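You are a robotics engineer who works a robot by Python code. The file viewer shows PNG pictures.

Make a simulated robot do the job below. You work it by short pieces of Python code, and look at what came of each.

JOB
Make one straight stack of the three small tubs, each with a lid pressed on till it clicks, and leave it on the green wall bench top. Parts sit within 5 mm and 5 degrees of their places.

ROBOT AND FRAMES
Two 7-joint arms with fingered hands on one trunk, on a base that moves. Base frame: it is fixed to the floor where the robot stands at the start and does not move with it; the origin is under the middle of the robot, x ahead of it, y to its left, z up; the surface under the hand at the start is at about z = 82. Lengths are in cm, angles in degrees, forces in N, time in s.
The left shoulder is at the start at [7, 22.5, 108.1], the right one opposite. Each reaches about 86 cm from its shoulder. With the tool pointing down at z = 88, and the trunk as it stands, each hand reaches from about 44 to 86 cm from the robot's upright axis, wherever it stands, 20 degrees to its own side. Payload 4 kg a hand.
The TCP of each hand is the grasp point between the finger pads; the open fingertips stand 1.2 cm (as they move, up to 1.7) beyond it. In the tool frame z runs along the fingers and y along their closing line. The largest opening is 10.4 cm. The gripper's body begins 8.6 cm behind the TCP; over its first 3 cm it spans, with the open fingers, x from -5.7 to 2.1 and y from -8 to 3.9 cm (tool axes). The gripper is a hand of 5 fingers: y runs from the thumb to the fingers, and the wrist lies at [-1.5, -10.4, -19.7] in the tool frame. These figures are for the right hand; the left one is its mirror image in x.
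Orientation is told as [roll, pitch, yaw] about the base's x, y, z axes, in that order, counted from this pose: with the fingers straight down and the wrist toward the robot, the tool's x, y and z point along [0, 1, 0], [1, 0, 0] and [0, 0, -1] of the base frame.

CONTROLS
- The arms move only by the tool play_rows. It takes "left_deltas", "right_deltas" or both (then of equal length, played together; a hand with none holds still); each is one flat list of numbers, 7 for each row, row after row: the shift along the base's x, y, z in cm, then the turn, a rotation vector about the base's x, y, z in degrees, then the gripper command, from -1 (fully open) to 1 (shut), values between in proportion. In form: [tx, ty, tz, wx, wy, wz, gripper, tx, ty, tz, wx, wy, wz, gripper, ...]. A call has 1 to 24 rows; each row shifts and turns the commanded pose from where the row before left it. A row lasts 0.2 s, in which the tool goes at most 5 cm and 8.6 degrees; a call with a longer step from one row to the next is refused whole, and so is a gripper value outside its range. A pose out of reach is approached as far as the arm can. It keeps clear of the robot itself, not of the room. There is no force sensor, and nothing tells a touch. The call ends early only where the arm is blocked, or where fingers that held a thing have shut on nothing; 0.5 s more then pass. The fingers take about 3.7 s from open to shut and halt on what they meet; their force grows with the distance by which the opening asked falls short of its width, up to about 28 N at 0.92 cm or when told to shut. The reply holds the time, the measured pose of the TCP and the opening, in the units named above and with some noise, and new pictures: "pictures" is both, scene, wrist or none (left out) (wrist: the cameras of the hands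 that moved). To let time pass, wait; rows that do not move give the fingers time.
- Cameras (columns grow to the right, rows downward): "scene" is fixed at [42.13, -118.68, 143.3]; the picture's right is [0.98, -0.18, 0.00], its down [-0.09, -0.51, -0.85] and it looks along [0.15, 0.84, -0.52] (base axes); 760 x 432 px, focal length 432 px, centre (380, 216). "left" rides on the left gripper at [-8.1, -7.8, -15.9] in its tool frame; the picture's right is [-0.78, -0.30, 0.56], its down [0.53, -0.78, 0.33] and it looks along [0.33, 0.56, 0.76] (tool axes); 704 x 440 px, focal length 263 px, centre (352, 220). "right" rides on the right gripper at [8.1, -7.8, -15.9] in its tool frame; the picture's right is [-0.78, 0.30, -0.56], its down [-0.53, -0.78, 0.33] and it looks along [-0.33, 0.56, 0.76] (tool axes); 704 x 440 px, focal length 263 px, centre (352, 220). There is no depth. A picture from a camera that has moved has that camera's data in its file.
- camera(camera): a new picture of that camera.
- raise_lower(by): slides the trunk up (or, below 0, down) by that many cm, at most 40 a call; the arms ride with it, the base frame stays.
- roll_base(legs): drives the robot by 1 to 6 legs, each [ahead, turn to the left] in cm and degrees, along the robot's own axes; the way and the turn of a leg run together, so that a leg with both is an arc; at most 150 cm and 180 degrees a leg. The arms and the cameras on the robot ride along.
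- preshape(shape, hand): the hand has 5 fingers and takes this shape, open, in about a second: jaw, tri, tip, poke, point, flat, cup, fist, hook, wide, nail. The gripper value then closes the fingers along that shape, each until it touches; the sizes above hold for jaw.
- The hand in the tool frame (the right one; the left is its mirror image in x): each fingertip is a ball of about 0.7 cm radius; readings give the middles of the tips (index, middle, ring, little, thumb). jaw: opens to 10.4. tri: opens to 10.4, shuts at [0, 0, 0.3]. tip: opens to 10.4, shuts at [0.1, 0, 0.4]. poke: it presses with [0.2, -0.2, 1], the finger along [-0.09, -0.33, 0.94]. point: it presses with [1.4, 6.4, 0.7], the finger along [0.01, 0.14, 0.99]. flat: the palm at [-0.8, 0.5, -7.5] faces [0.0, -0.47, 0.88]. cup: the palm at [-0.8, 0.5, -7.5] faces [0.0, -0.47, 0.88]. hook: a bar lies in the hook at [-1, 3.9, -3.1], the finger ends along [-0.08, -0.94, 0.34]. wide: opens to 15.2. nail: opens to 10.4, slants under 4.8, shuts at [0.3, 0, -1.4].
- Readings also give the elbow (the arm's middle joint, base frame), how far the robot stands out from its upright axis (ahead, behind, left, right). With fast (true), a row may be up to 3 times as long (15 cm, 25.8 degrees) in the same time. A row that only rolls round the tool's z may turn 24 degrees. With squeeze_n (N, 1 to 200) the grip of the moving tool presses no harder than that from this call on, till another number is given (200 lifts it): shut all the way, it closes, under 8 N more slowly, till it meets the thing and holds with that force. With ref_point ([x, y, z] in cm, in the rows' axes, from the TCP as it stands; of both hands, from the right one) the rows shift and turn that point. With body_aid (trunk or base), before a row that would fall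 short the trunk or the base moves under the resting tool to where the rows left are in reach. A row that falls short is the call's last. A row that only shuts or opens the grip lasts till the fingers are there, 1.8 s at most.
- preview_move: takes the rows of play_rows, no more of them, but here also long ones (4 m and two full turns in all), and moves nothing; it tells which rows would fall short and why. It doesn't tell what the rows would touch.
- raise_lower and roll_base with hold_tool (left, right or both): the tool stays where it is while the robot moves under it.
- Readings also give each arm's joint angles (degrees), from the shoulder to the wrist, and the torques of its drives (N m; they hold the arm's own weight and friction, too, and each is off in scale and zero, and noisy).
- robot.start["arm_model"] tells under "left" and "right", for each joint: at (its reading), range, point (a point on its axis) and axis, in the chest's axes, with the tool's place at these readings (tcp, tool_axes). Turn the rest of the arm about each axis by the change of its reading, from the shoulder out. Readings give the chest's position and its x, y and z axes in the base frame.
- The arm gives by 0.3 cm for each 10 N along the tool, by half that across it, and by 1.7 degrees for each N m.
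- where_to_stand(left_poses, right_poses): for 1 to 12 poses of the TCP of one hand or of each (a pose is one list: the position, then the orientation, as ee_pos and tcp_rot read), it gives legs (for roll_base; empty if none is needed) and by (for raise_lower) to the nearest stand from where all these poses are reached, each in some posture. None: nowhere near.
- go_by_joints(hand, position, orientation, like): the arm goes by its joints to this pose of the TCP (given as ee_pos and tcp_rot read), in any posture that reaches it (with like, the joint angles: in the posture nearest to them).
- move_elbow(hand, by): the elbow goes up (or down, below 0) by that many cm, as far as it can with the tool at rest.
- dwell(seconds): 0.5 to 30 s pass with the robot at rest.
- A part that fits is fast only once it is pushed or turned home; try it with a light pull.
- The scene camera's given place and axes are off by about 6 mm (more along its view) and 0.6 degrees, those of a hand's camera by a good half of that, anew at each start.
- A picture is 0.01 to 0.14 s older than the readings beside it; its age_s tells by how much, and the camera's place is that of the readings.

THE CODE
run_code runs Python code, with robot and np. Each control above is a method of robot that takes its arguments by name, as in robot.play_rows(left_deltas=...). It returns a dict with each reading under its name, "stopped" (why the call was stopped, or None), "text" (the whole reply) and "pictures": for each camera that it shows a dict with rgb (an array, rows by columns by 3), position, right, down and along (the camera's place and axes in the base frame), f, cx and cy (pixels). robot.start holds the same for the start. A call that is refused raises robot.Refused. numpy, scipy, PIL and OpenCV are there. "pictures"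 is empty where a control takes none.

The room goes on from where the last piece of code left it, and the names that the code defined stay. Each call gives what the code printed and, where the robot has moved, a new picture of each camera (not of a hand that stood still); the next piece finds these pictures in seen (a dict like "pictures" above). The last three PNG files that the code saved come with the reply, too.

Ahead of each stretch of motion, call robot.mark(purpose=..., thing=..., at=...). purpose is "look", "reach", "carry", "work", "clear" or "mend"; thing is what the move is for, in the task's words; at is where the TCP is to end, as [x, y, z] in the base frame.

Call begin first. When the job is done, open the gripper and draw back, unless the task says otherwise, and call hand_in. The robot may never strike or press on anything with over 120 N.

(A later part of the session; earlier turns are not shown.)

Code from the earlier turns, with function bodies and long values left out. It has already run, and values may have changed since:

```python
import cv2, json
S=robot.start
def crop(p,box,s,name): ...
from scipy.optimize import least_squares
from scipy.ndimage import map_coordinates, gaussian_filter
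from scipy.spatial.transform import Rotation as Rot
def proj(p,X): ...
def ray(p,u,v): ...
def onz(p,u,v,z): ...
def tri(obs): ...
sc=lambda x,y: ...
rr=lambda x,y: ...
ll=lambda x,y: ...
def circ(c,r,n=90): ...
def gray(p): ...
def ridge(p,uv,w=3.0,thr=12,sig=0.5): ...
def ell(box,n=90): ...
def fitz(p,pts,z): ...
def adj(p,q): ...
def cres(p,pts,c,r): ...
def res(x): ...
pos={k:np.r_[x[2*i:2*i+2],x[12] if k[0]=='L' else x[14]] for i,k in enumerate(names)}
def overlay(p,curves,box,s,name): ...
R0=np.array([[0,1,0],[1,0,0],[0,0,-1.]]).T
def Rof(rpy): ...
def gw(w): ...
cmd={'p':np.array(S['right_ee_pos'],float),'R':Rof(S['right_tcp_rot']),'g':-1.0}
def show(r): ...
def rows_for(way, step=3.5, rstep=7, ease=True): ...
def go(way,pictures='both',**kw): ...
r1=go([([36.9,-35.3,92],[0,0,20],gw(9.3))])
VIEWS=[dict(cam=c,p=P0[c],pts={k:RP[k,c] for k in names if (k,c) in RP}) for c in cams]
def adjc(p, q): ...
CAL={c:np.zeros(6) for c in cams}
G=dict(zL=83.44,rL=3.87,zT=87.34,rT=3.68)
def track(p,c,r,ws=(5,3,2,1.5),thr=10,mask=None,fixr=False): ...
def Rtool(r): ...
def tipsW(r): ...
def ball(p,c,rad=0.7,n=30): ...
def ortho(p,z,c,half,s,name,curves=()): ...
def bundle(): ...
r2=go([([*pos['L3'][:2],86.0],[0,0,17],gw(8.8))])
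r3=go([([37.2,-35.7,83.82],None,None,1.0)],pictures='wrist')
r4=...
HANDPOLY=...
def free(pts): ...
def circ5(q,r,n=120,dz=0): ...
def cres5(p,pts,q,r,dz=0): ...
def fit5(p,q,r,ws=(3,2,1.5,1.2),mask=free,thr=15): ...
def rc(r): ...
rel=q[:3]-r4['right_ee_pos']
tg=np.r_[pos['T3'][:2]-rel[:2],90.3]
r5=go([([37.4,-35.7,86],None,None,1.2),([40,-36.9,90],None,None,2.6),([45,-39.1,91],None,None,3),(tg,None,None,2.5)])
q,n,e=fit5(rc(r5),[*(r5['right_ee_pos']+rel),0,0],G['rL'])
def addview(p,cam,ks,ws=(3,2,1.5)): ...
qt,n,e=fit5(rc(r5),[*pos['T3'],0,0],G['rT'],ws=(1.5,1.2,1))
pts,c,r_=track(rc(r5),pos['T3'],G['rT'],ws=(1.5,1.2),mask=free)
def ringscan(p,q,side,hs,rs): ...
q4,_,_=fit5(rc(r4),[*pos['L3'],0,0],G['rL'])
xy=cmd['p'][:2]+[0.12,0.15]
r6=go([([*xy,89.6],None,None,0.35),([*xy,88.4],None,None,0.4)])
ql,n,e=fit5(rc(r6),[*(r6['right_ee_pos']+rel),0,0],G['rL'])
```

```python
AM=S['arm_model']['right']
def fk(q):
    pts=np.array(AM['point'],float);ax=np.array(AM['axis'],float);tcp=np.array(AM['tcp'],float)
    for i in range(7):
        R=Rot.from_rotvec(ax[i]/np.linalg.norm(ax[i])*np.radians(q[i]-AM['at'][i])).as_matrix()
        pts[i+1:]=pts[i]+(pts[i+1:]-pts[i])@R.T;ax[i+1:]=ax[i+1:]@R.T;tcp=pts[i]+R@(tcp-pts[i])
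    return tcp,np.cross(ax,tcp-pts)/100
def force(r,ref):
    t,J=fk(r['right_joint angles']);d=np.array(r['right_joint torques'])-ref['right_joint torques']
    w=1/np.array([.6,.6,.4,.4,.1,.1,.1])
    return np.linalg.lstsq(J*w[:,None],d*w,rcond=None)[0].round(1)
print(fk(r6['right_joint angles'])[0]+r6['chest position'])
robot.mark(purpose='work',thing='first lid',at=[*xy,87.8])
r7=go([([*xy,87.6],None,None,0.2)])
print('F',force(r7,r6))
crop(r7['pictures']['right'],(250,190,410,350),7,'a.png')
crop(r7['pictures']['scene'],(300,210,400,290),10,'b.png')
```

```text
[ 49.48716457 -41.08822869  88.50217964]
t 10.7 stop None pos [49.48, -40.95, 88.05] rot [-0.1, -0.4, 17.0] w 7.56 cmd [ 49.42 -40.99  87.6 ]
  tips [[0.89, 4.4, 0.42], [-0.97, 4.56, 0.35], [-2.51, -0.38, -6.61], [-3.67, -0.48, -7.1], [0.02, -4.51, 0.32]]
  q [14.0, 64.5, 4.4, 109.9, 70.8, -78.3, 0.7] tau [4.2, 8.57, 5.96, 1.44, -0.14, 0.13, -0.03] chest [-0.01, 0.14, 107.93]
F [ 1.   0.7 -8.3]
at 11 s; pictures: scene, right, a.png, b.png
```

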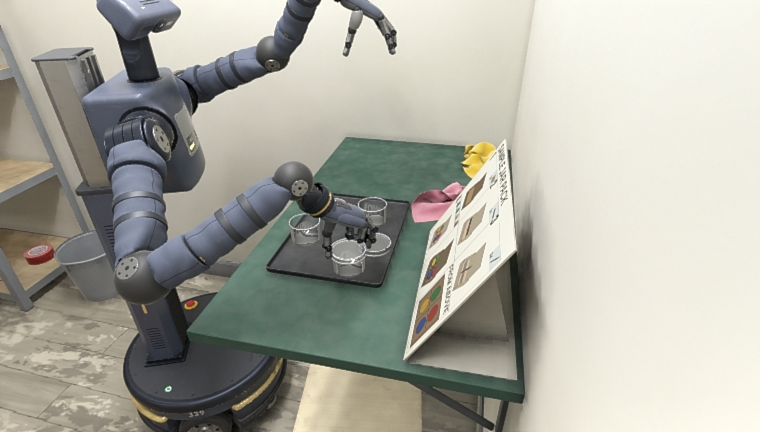

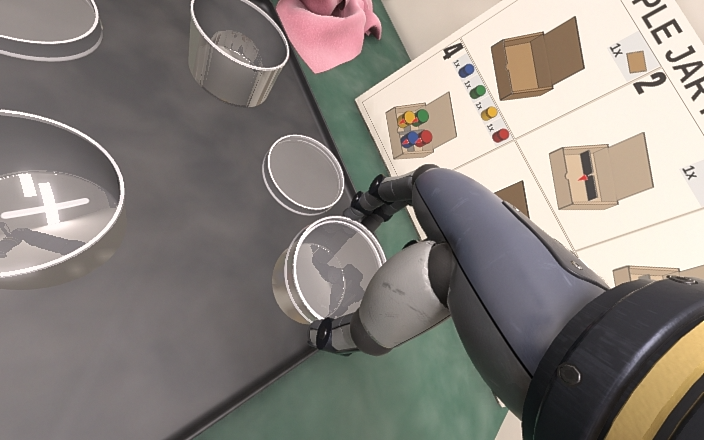

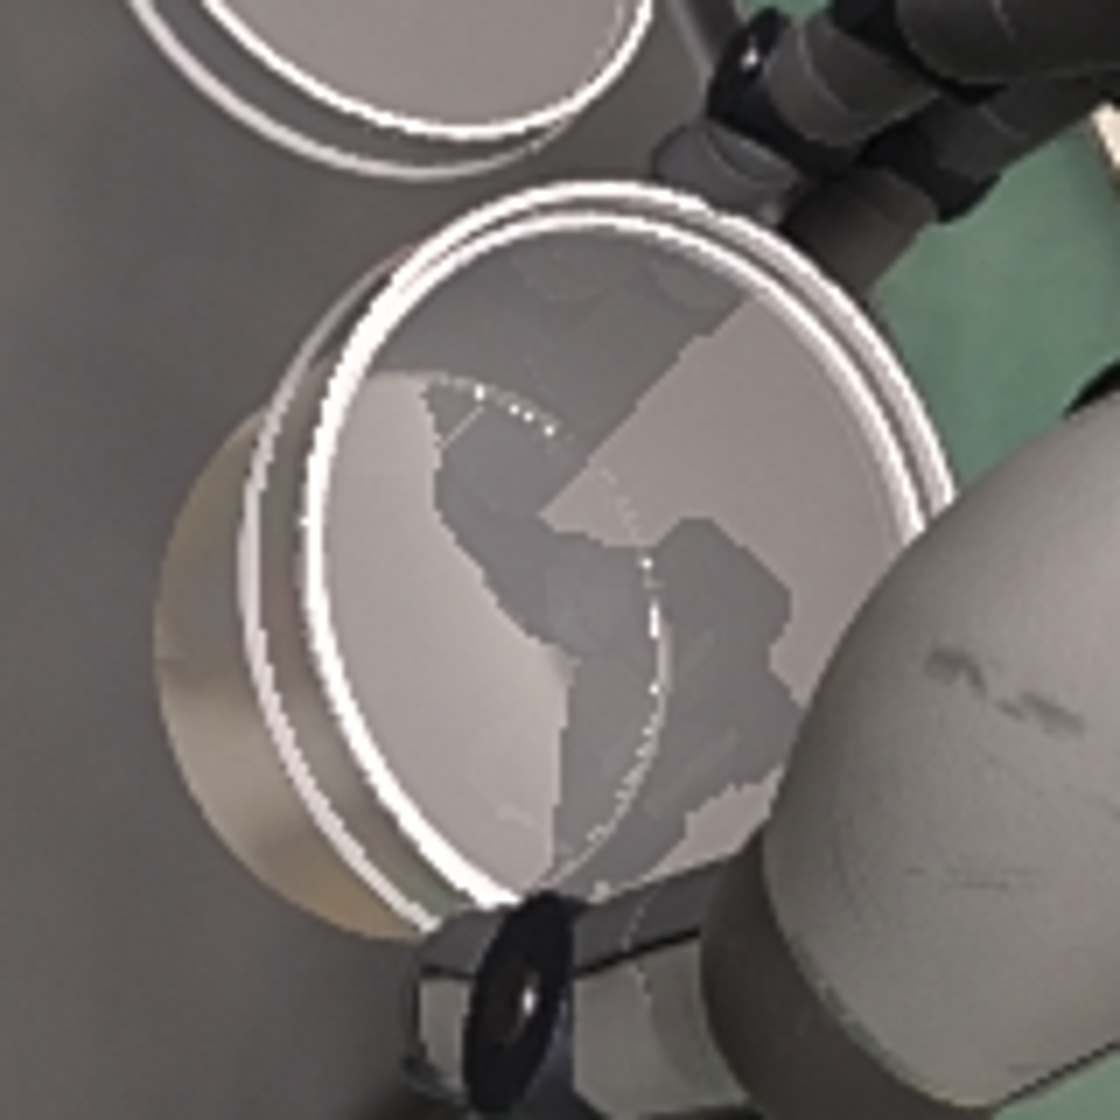

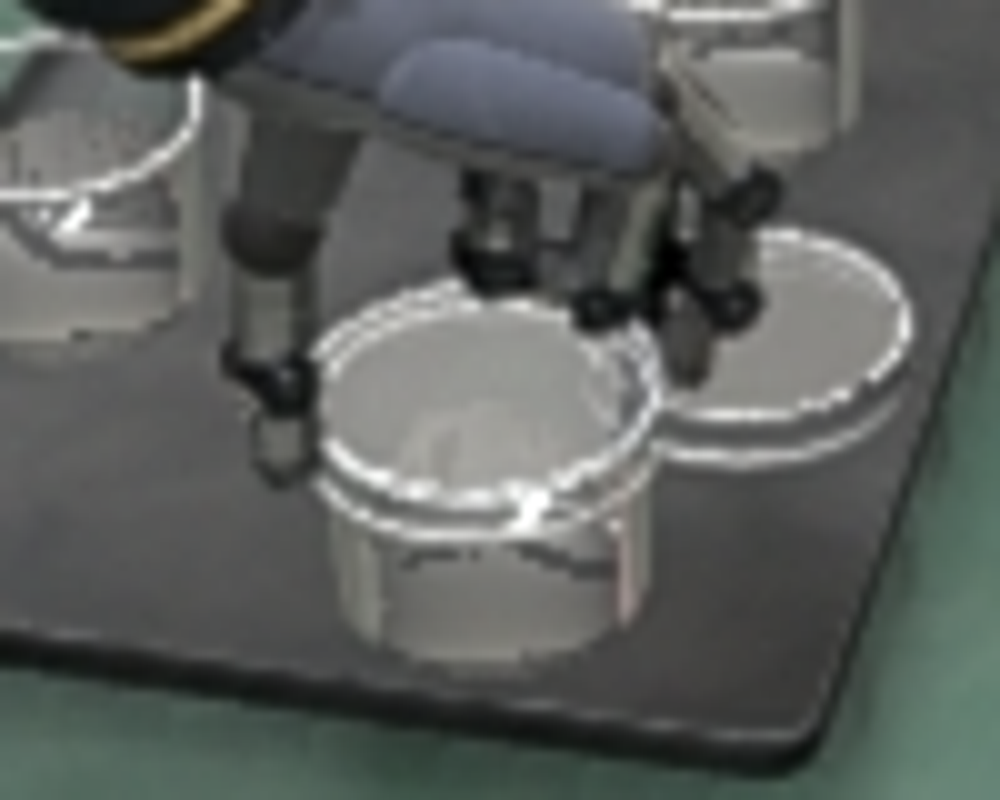

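```python
r8=go([([*xy,87.0],None,None,0.2)],squeeze_n=200)
print('F',force(r8,r6))
crop(r8['pictures']['right'],(250,190,410,350),7,'a.png')
crop(r8['pictures']['scene'],(300,210,400,290),10,'b.png')
```

```text
t 11.5 stop None pos [49.48, -40.99, 87.92] rot [-0.2, -0.5, 16.9] w 7.39 cmd [ 49.42 -40.99  87.  ]
  tips [[0.74, 4.32, 0.37], [-0.89, 4.51, 0.41], [-2.51, -0.38, -6.61], [-3.67, -0.48, -7.1], [0.02, -4.51, 0.32]]
  q [13.9, 64.4, 4.3, 109.8, 70.6, -78.0, 0.7] tau [0.58, 6.96, 0.75, 0.59, -0.19, -0.83, -0.08] chest [-0.05, 0.1, 108.02]
F [  2.2   1.7 -20. ]
at 12 s; pictures: scene, a.png, b.png
```

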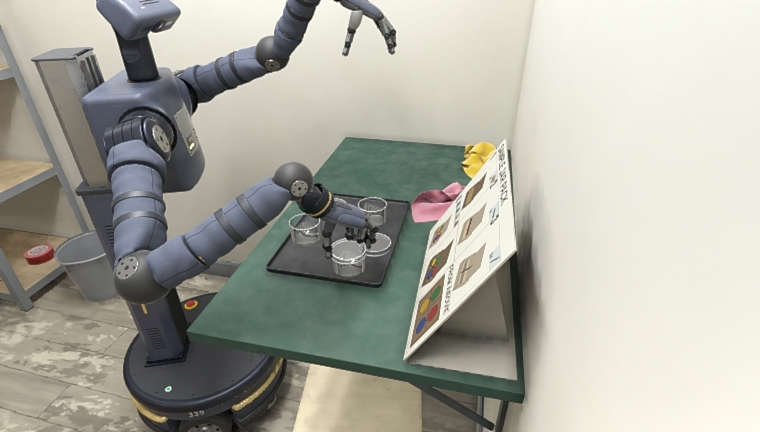

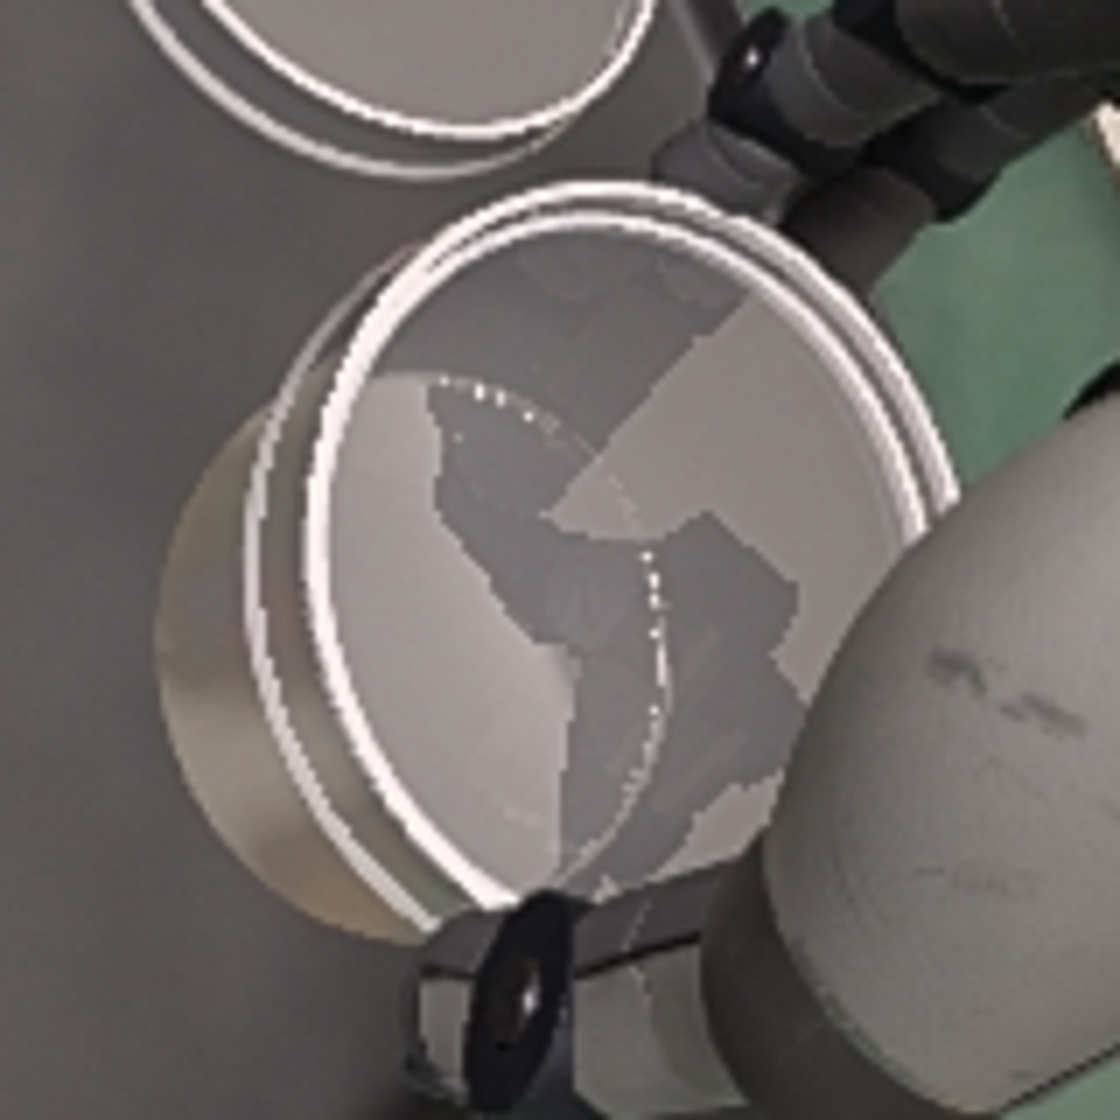

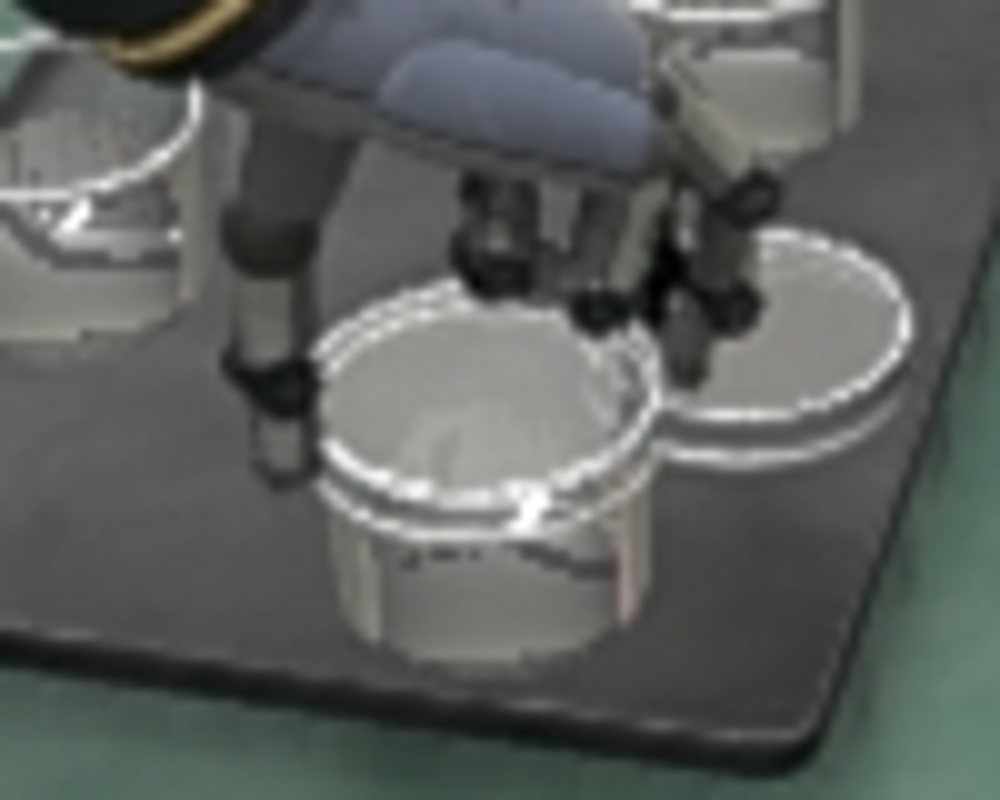

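```python
r9=go([([*xy,86.25],None,None,0.25)])
print('F',force(r9,r6))
crop(r9['pictures']['right'],(250,190,410,350),7,'a.png')
crop(r9['pictures']['scene'],(300,210,400,290),10,'b.png')
```

```text
t 12.3 stop None pos [49.36, -40.89, 87.99] rot [-0.4, -0.8, 16.8] w 7.34 cmd [ 49.42 -40.99  86.25]
  tips [[0.74, 4.32, 0.37], [-0.89, 4.51, 0.41], [-2.51, -0.38, -6.61], [-3.67, -0.48, -7.1], [0.02, -4.51, 0.32]]
  q [13.6, 64.2, 4.4, 109.8, 70.3, -77.6, 0.6] tau [-3.17, 5.86, -3.9, -0.05, -0.19, -1.86, -0.13] chest [-0.2, 0.22, 107.99]
F [  2.4   2.6 -30.4]
at 12 s; pictures: scene, a.png, b.png
```

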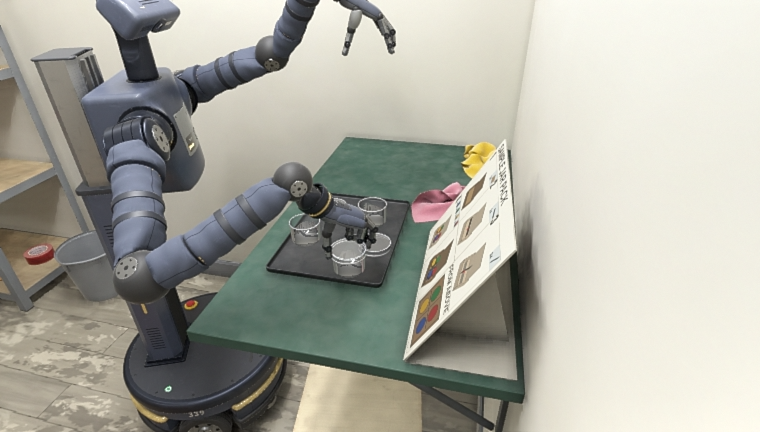

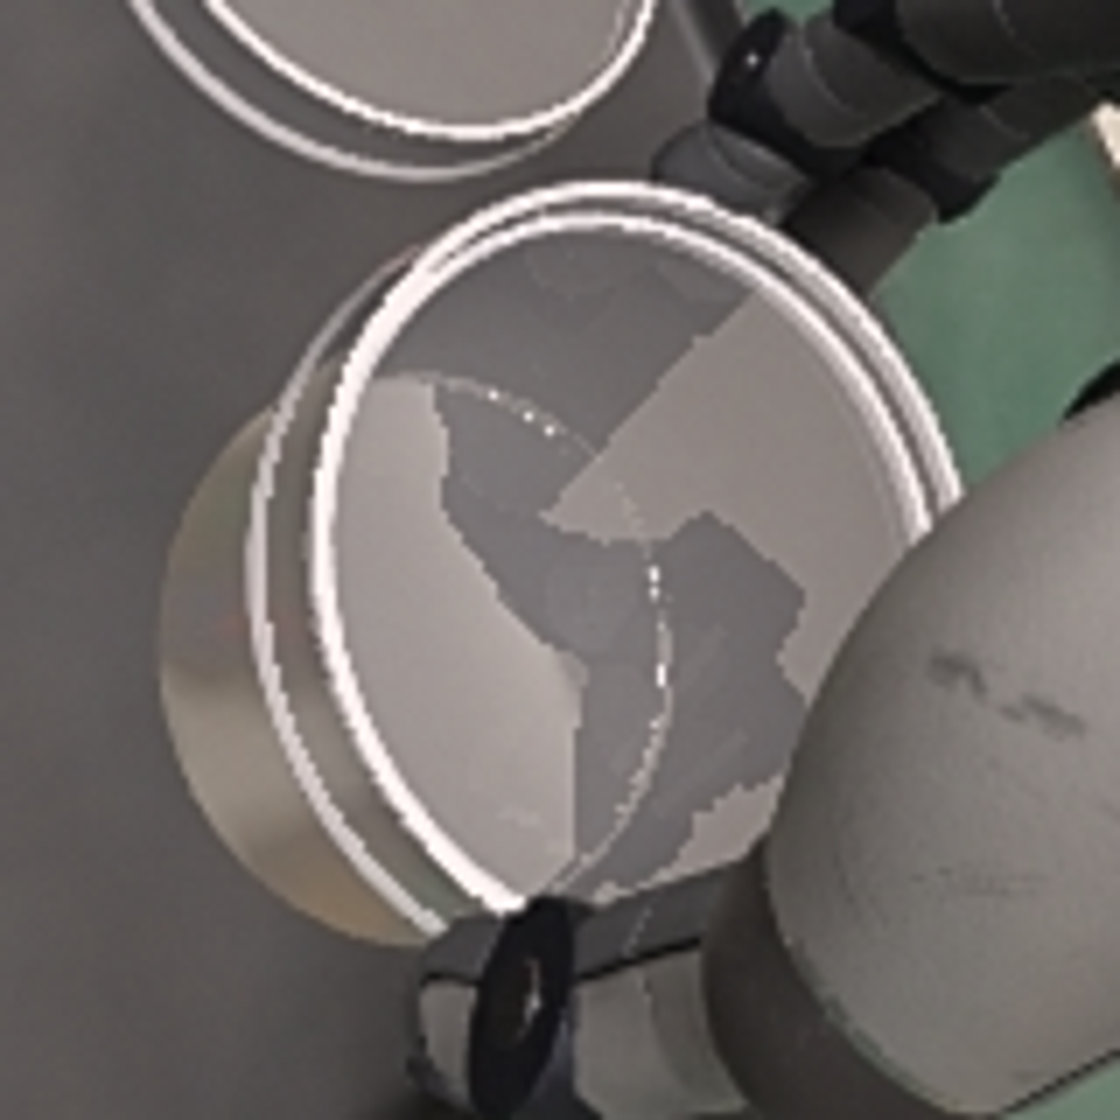

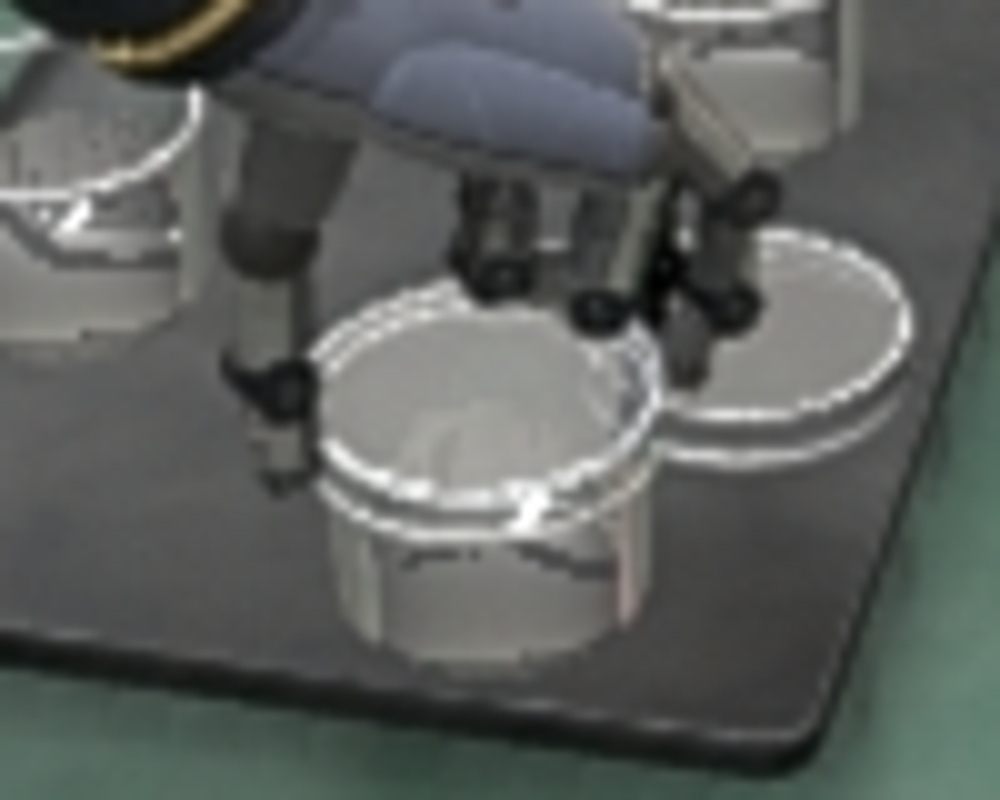

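```python
robot.mark(purpose='work',thing='first lid (light pull)',at=[*xy,89.8])
r10=go([([*xy,88.1],None,None,0.7),([*xy,89.8],None,None,0.6)],squeeze_n=20)
print('F',force(r10,r6))
crop(r10['pictures']['right'],(250,190,410,350),7,'a.png')
crop(r10['pictures']['scene'],(300,210,400,290),10,'b.png')
```

```text
t 14.0 stop None pos [49.43, -40.95, 89.88] rot [0.2, 0.1, 17.0] w 7.34 cmd [ 49.42 -40.99  89.8 ]
  tips [[0.93, 4.39, 0.43], [-0.89, 4.51, 0.41], [-2.51, -0.38, -6.61], [-3.67, -0.48, -7.1], [0.02, -4.51, 0.32]]
  q [17.9, 65.6, 3.1, 109.7, 72.5, -80.7, 1.8] tau [7.59, 9.32, 8.62, 1.76, -0.13, 0.61, 0.02] chest [0.03, 0.0, 108.01]
F [ 0.  -0.1 -1.3]
at 14 s; pictures: scene, right, a.png, b.png
```

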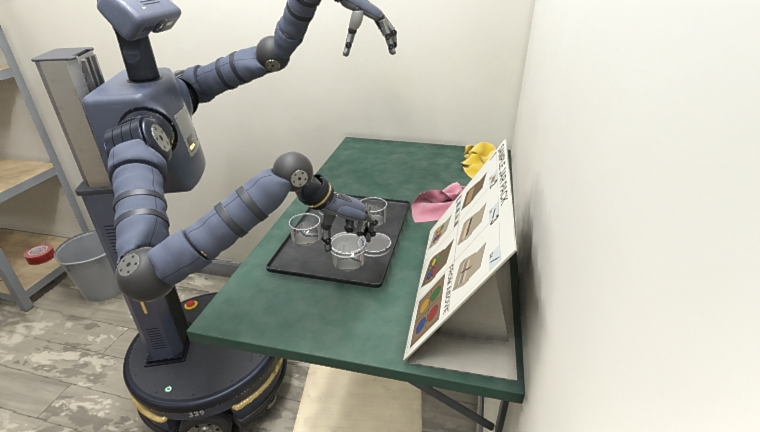

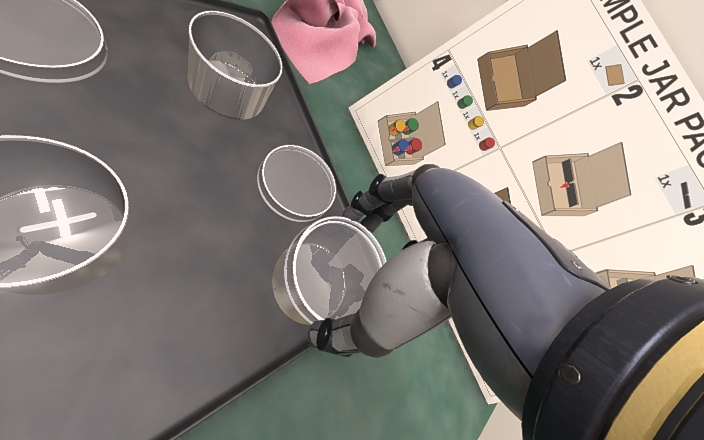

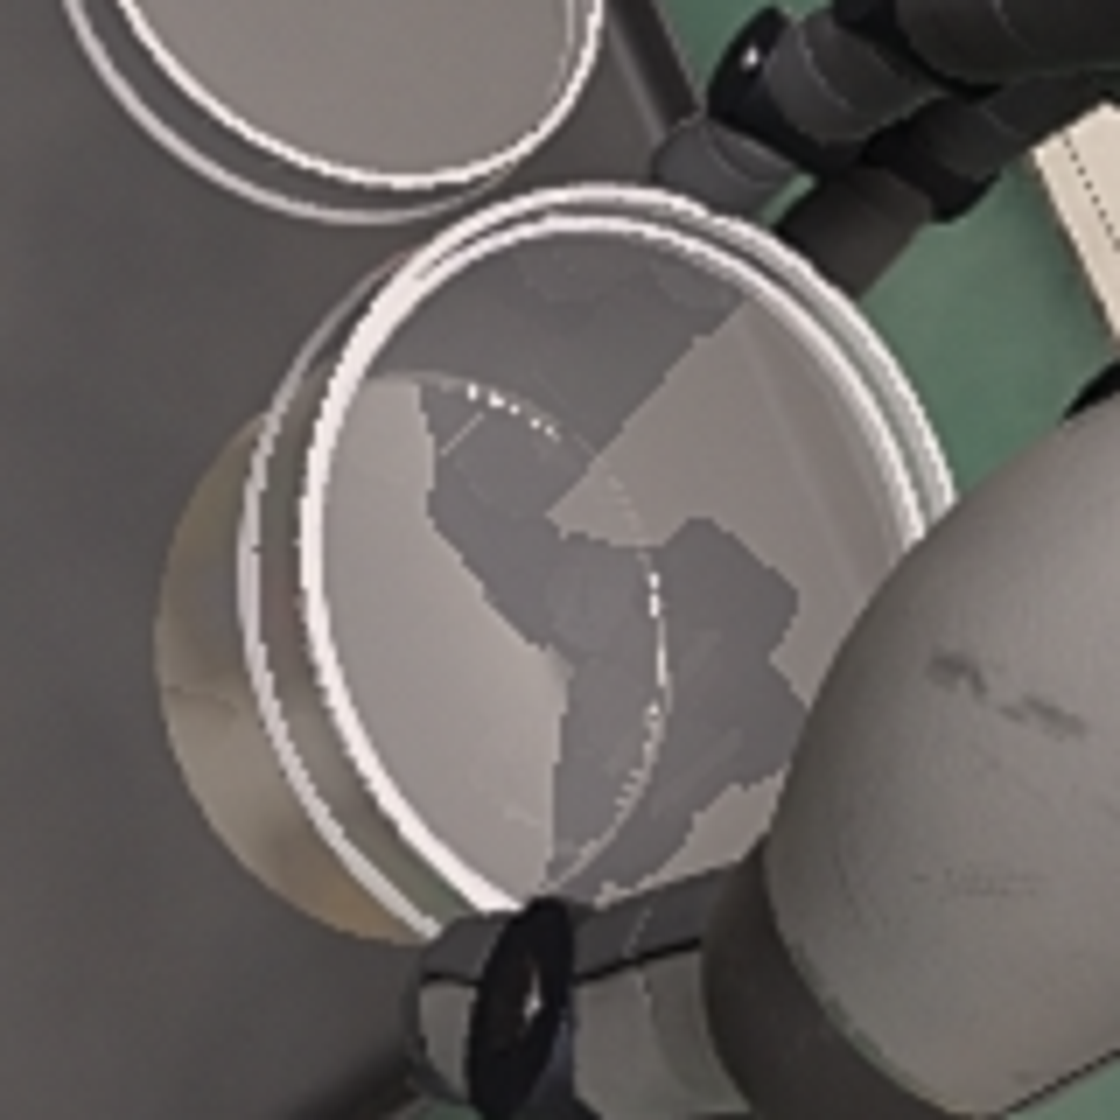

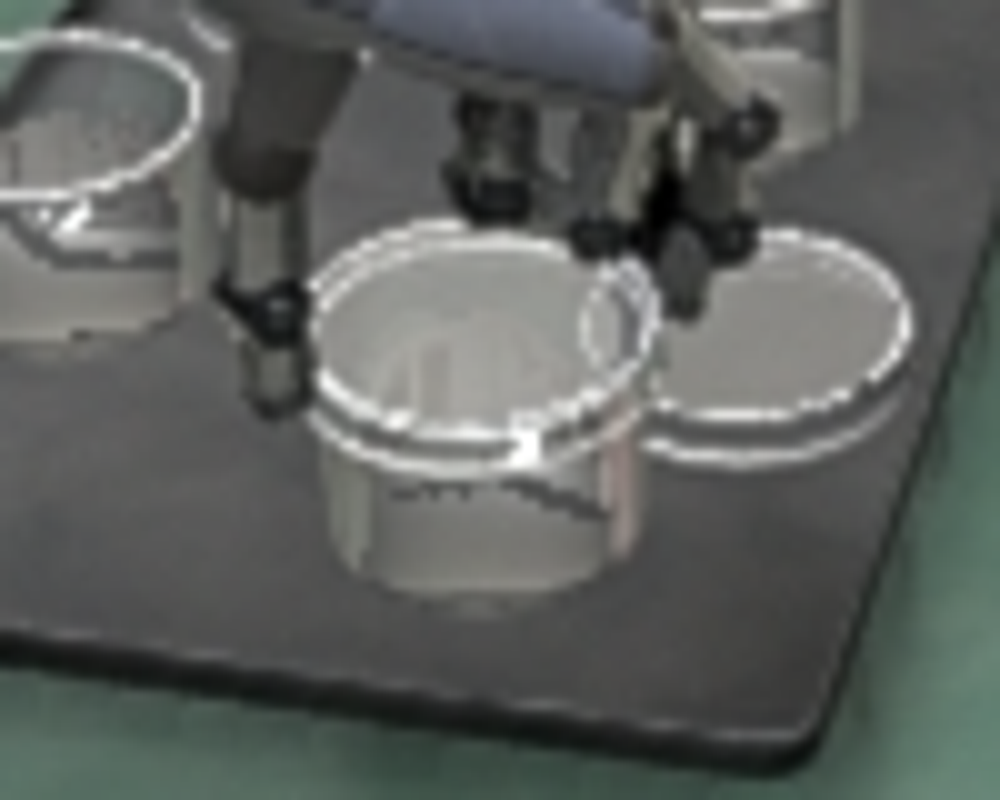

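```python
ST=np.array([43.5,-52.3])
robot.mark(purpose='carry',thing='first lidded tub',at=[*ST,87.7])
r11=go([([48.6,-42.6,90.6],None,None,1.0),([44.2,-51,90.6],None,None,2.0),([*ST,89.6],None,None,1.0),([*ST,88.4],None,None,0.6),([*ST,87.55],None,None,0.3)])
print('F',force(r11,r10),r11['right_elbow'])
crop(r11['pictures']['right'],(250,190,410,350),7,'a.png')
crop(r11['pictures']['scene'],(280,230,380,320),10,'b.png')
```

```text
t 17.0 stop None pos [43.58, -52.28, 87.75] rot [0.2, 0.1, 17.0] w 7.33 cmd [ 43.5  -52.3   87.55]
  tips [[0.93, 4.39, 0.43], [-0.89, 4.51, 0.41], [-2.51, -0.38, -6.61], [-3.67, -0.48, -7.1], [0.02, -4.51, 0.32]]
  q [-5.4, 60.2, 34.9, 101.4, 76.5, -86.0, -20.6] tau [4.33, 11.37, 7.8, 2.18, 0.13, 0.56, -0.02] chest [0.03, 0.0, 108.02]
F [ 0.1  1.3 -1.2] [7.08, -51.7, 92.73]
at 17 s; pictures: scene, right, a.png, b.png
```

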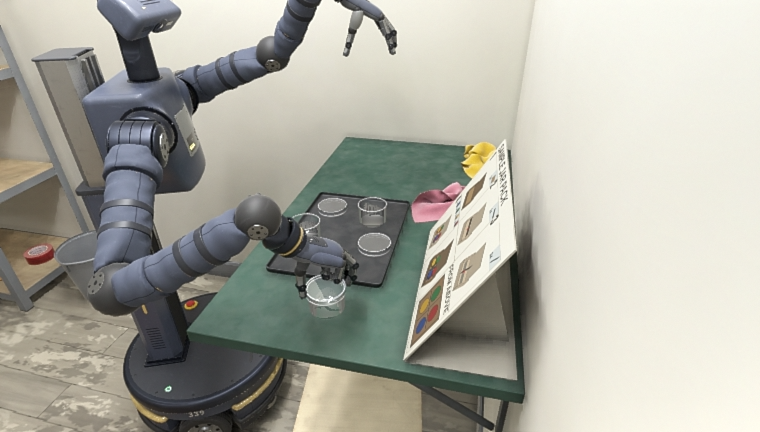

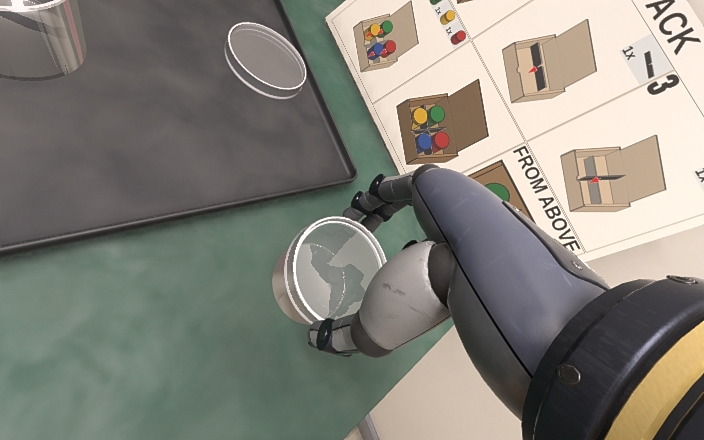

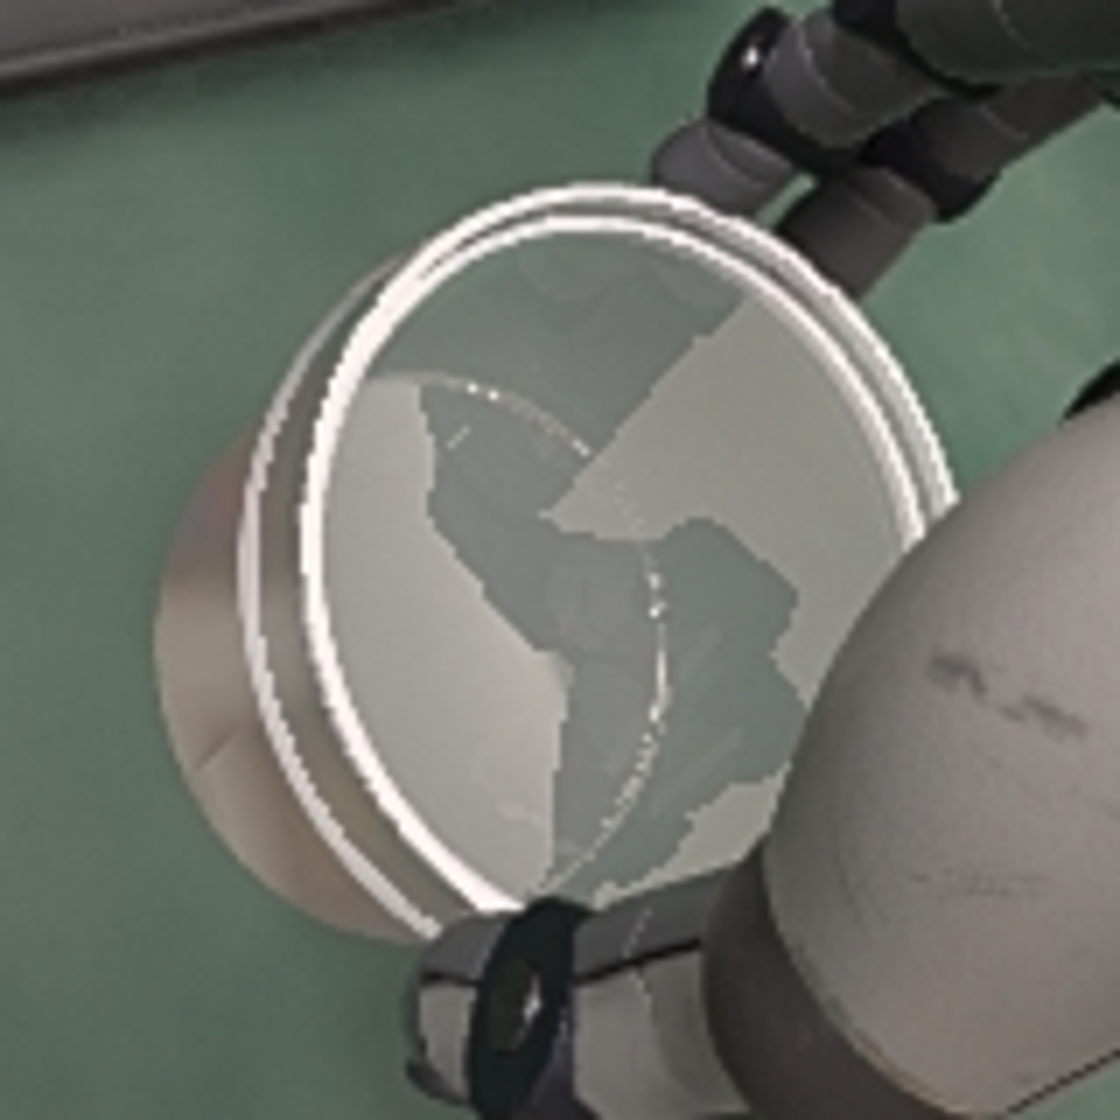

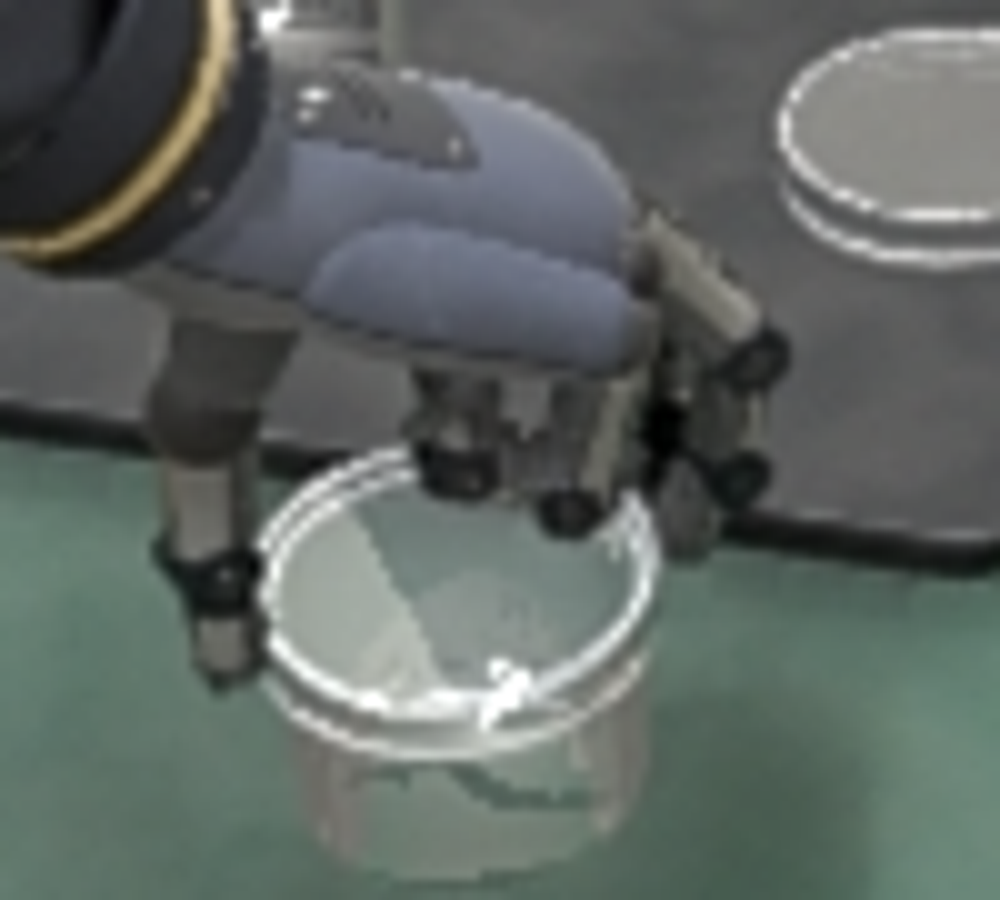

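```python
r12=go([([*ST,87.35],None,None,0.2)],pictures='wrist');print('F',force(r12,r11))
def tipsAt(c,yaw,h=5.1):
    R=Rof([0,0,yaw])@R0
    return [np.array(c)+R@t for t in ([0.9,h,0.4],[-0.87,h,0.4],[0,-h,0.3])]
ortho(rc(r10),83.2,pos['L2'],9,40,'a.png',[(circ(t,0.75,30),(255,0,0)) for t in tipsAt(pos['L2'],38)])
ortho(rc(r1),83.2,pos['L1'],9,40,'b.png',[(circ(t,0.75,30),(255,0,0)) for t in tipsAt(pos['L1'],25)])
print(robot.preview_move(right_deltas=[0,0,4,0,0,0,-.7, 13,18.65,-2,0,0,21,-.7, 0,0,-5.6,0,0,0,-.7, 1.5,11.5,5,0,0,-8,-.7])['text'])
```

```text
t 17.6 stop None pos [43.59, -52.28, 87.72] rot [0.0, -0.2, 16.9] w 7.33 cmd [ 43.5  -52.3   87.35]
  tips [[0.93, 4.39, 0.43], [-0.89, 4.51, 0.41], [-2.51, -0.38, -6.61], [-3.67, -0.48, -7.1], [0.02, -4.51, 0.32]]
  q [-5.4, 60.1, 34.9, 101.4, 76.4, -85.9, -20.7] tau [2.9, 11.2, 5.65, 1.86, 0.12, 0.09, -0.02] chest [-0.01, 0.05, 108.02]
F [-0.2  1.  -4.2]
every row is in reach
right fingertips at the last pose, as now bent (base frame): [[61.4, -19.2, 88.4], [62.3, -20.7, 88.4], [58.9, -24.5, 95.4], [59.4, -25.6, 95.9], [54.1, -24.4, 88.5]]
at 18 s; pictures: scene, a.png, b.png
```

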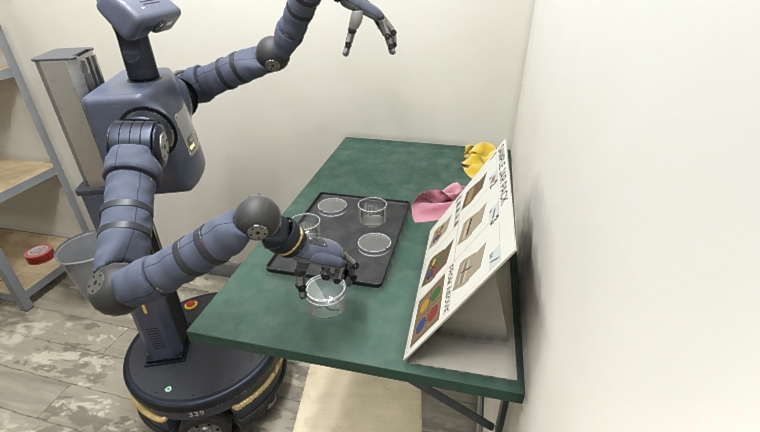

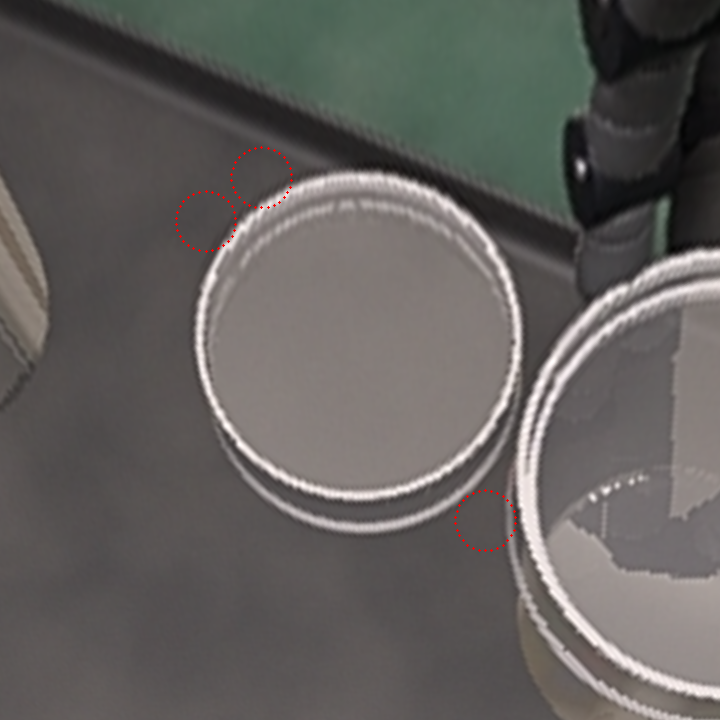

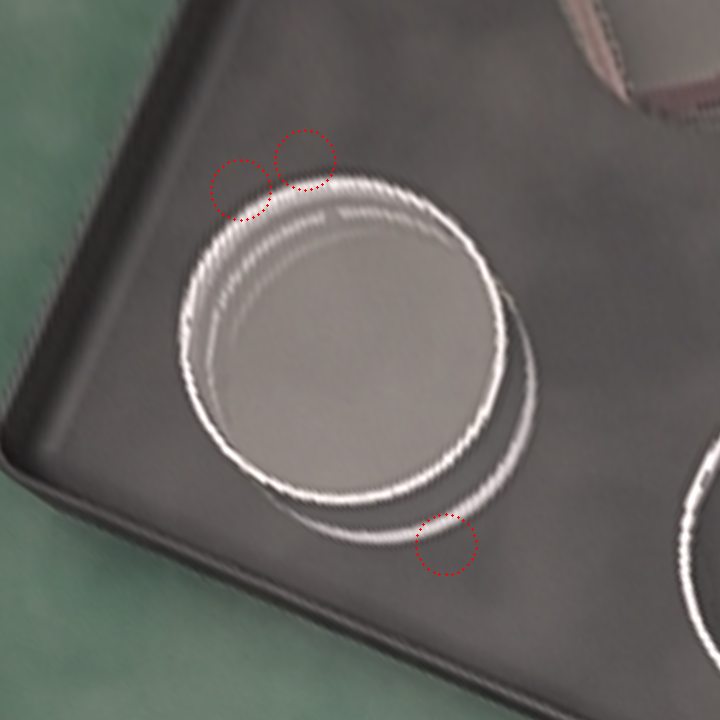

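```python
robot.mark(purpose='clear',thing='first lidded tub',at=[*ST,91])
r13=go([(cmd['p'],None,gw(8.9)),([*ST,90.6],None,None,1.2)])
robot.mark(purpose='reach',thing='second lid',at=[*pos['L2'][:2],83.8])
r14=go([([50,-43,91.3],[0,0,28],None,3.2),([56,-34.3,88.5],[0,0,38],None,3.0),([*pos['L2'][:2],85.6],None,None,1.6)])
q,n,e=fit5(rc(r14),[*pos['L2'],0,0],G['rL']);print(q.round(2),n,round(e,2),'rel',(q[:3]-r14['right_ee_pos']).round(2),r14['right_elbow'])
crop(r13['pictures']['right'],(240,190,400,350),7,'a.png')
```

```text
t 19.7 stop None pos [43.44, -52.29, 90.58] rot [0.1, 0.0, 17.0] w 8.86 cmd [ 43.5 -52.3  90.6]
  tips [[0.96, 5.21, 0.4], [-0.93, 5.24, 0.38], [-2.5, -0.65, -5.59], [-3.69, -0.81, -6.2], [-0.06, -5.24, 0.3]]
  q [-3.3, 63.1, 35.4, 101.4, 78.6, -88.5, -18.6] tau [5.6, 12.91, 7.95, 2.29, 0.33, 0.62, 0.04] chest [0.04, 0.0, 108.01]
t 22.2 stop None pos [56.49, -33.58, 85.61] rot [0.0, 0.1, 37.9] w 8.86 cmd [ 56.48 -33.65  85.6 ]
  tips [[0.96, 5.21, 0.4], [-0.93, 5.24, 0.38], [-2.5, -0.65, -5.59], [-3.69, -0.81, -6.2], [-0.06, -5.24, 0.3]]
  q [38.8, 51.7, -19.0, 94.8, 72.7, -80.8, -18.8] tau [10.29, 6.94, 8.73, 2.43, 0.33, 0.8, -0.01] chest [0.04, 0.0, 108.01]
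[ 56.33 -33.65  83.89  -0.01  -0.01] 102 0.02 rel [-0.16 -0.07 -1.72] [21.51, -48.1, 92.92]
at 22 s; pictures: scene, right, a.png
```

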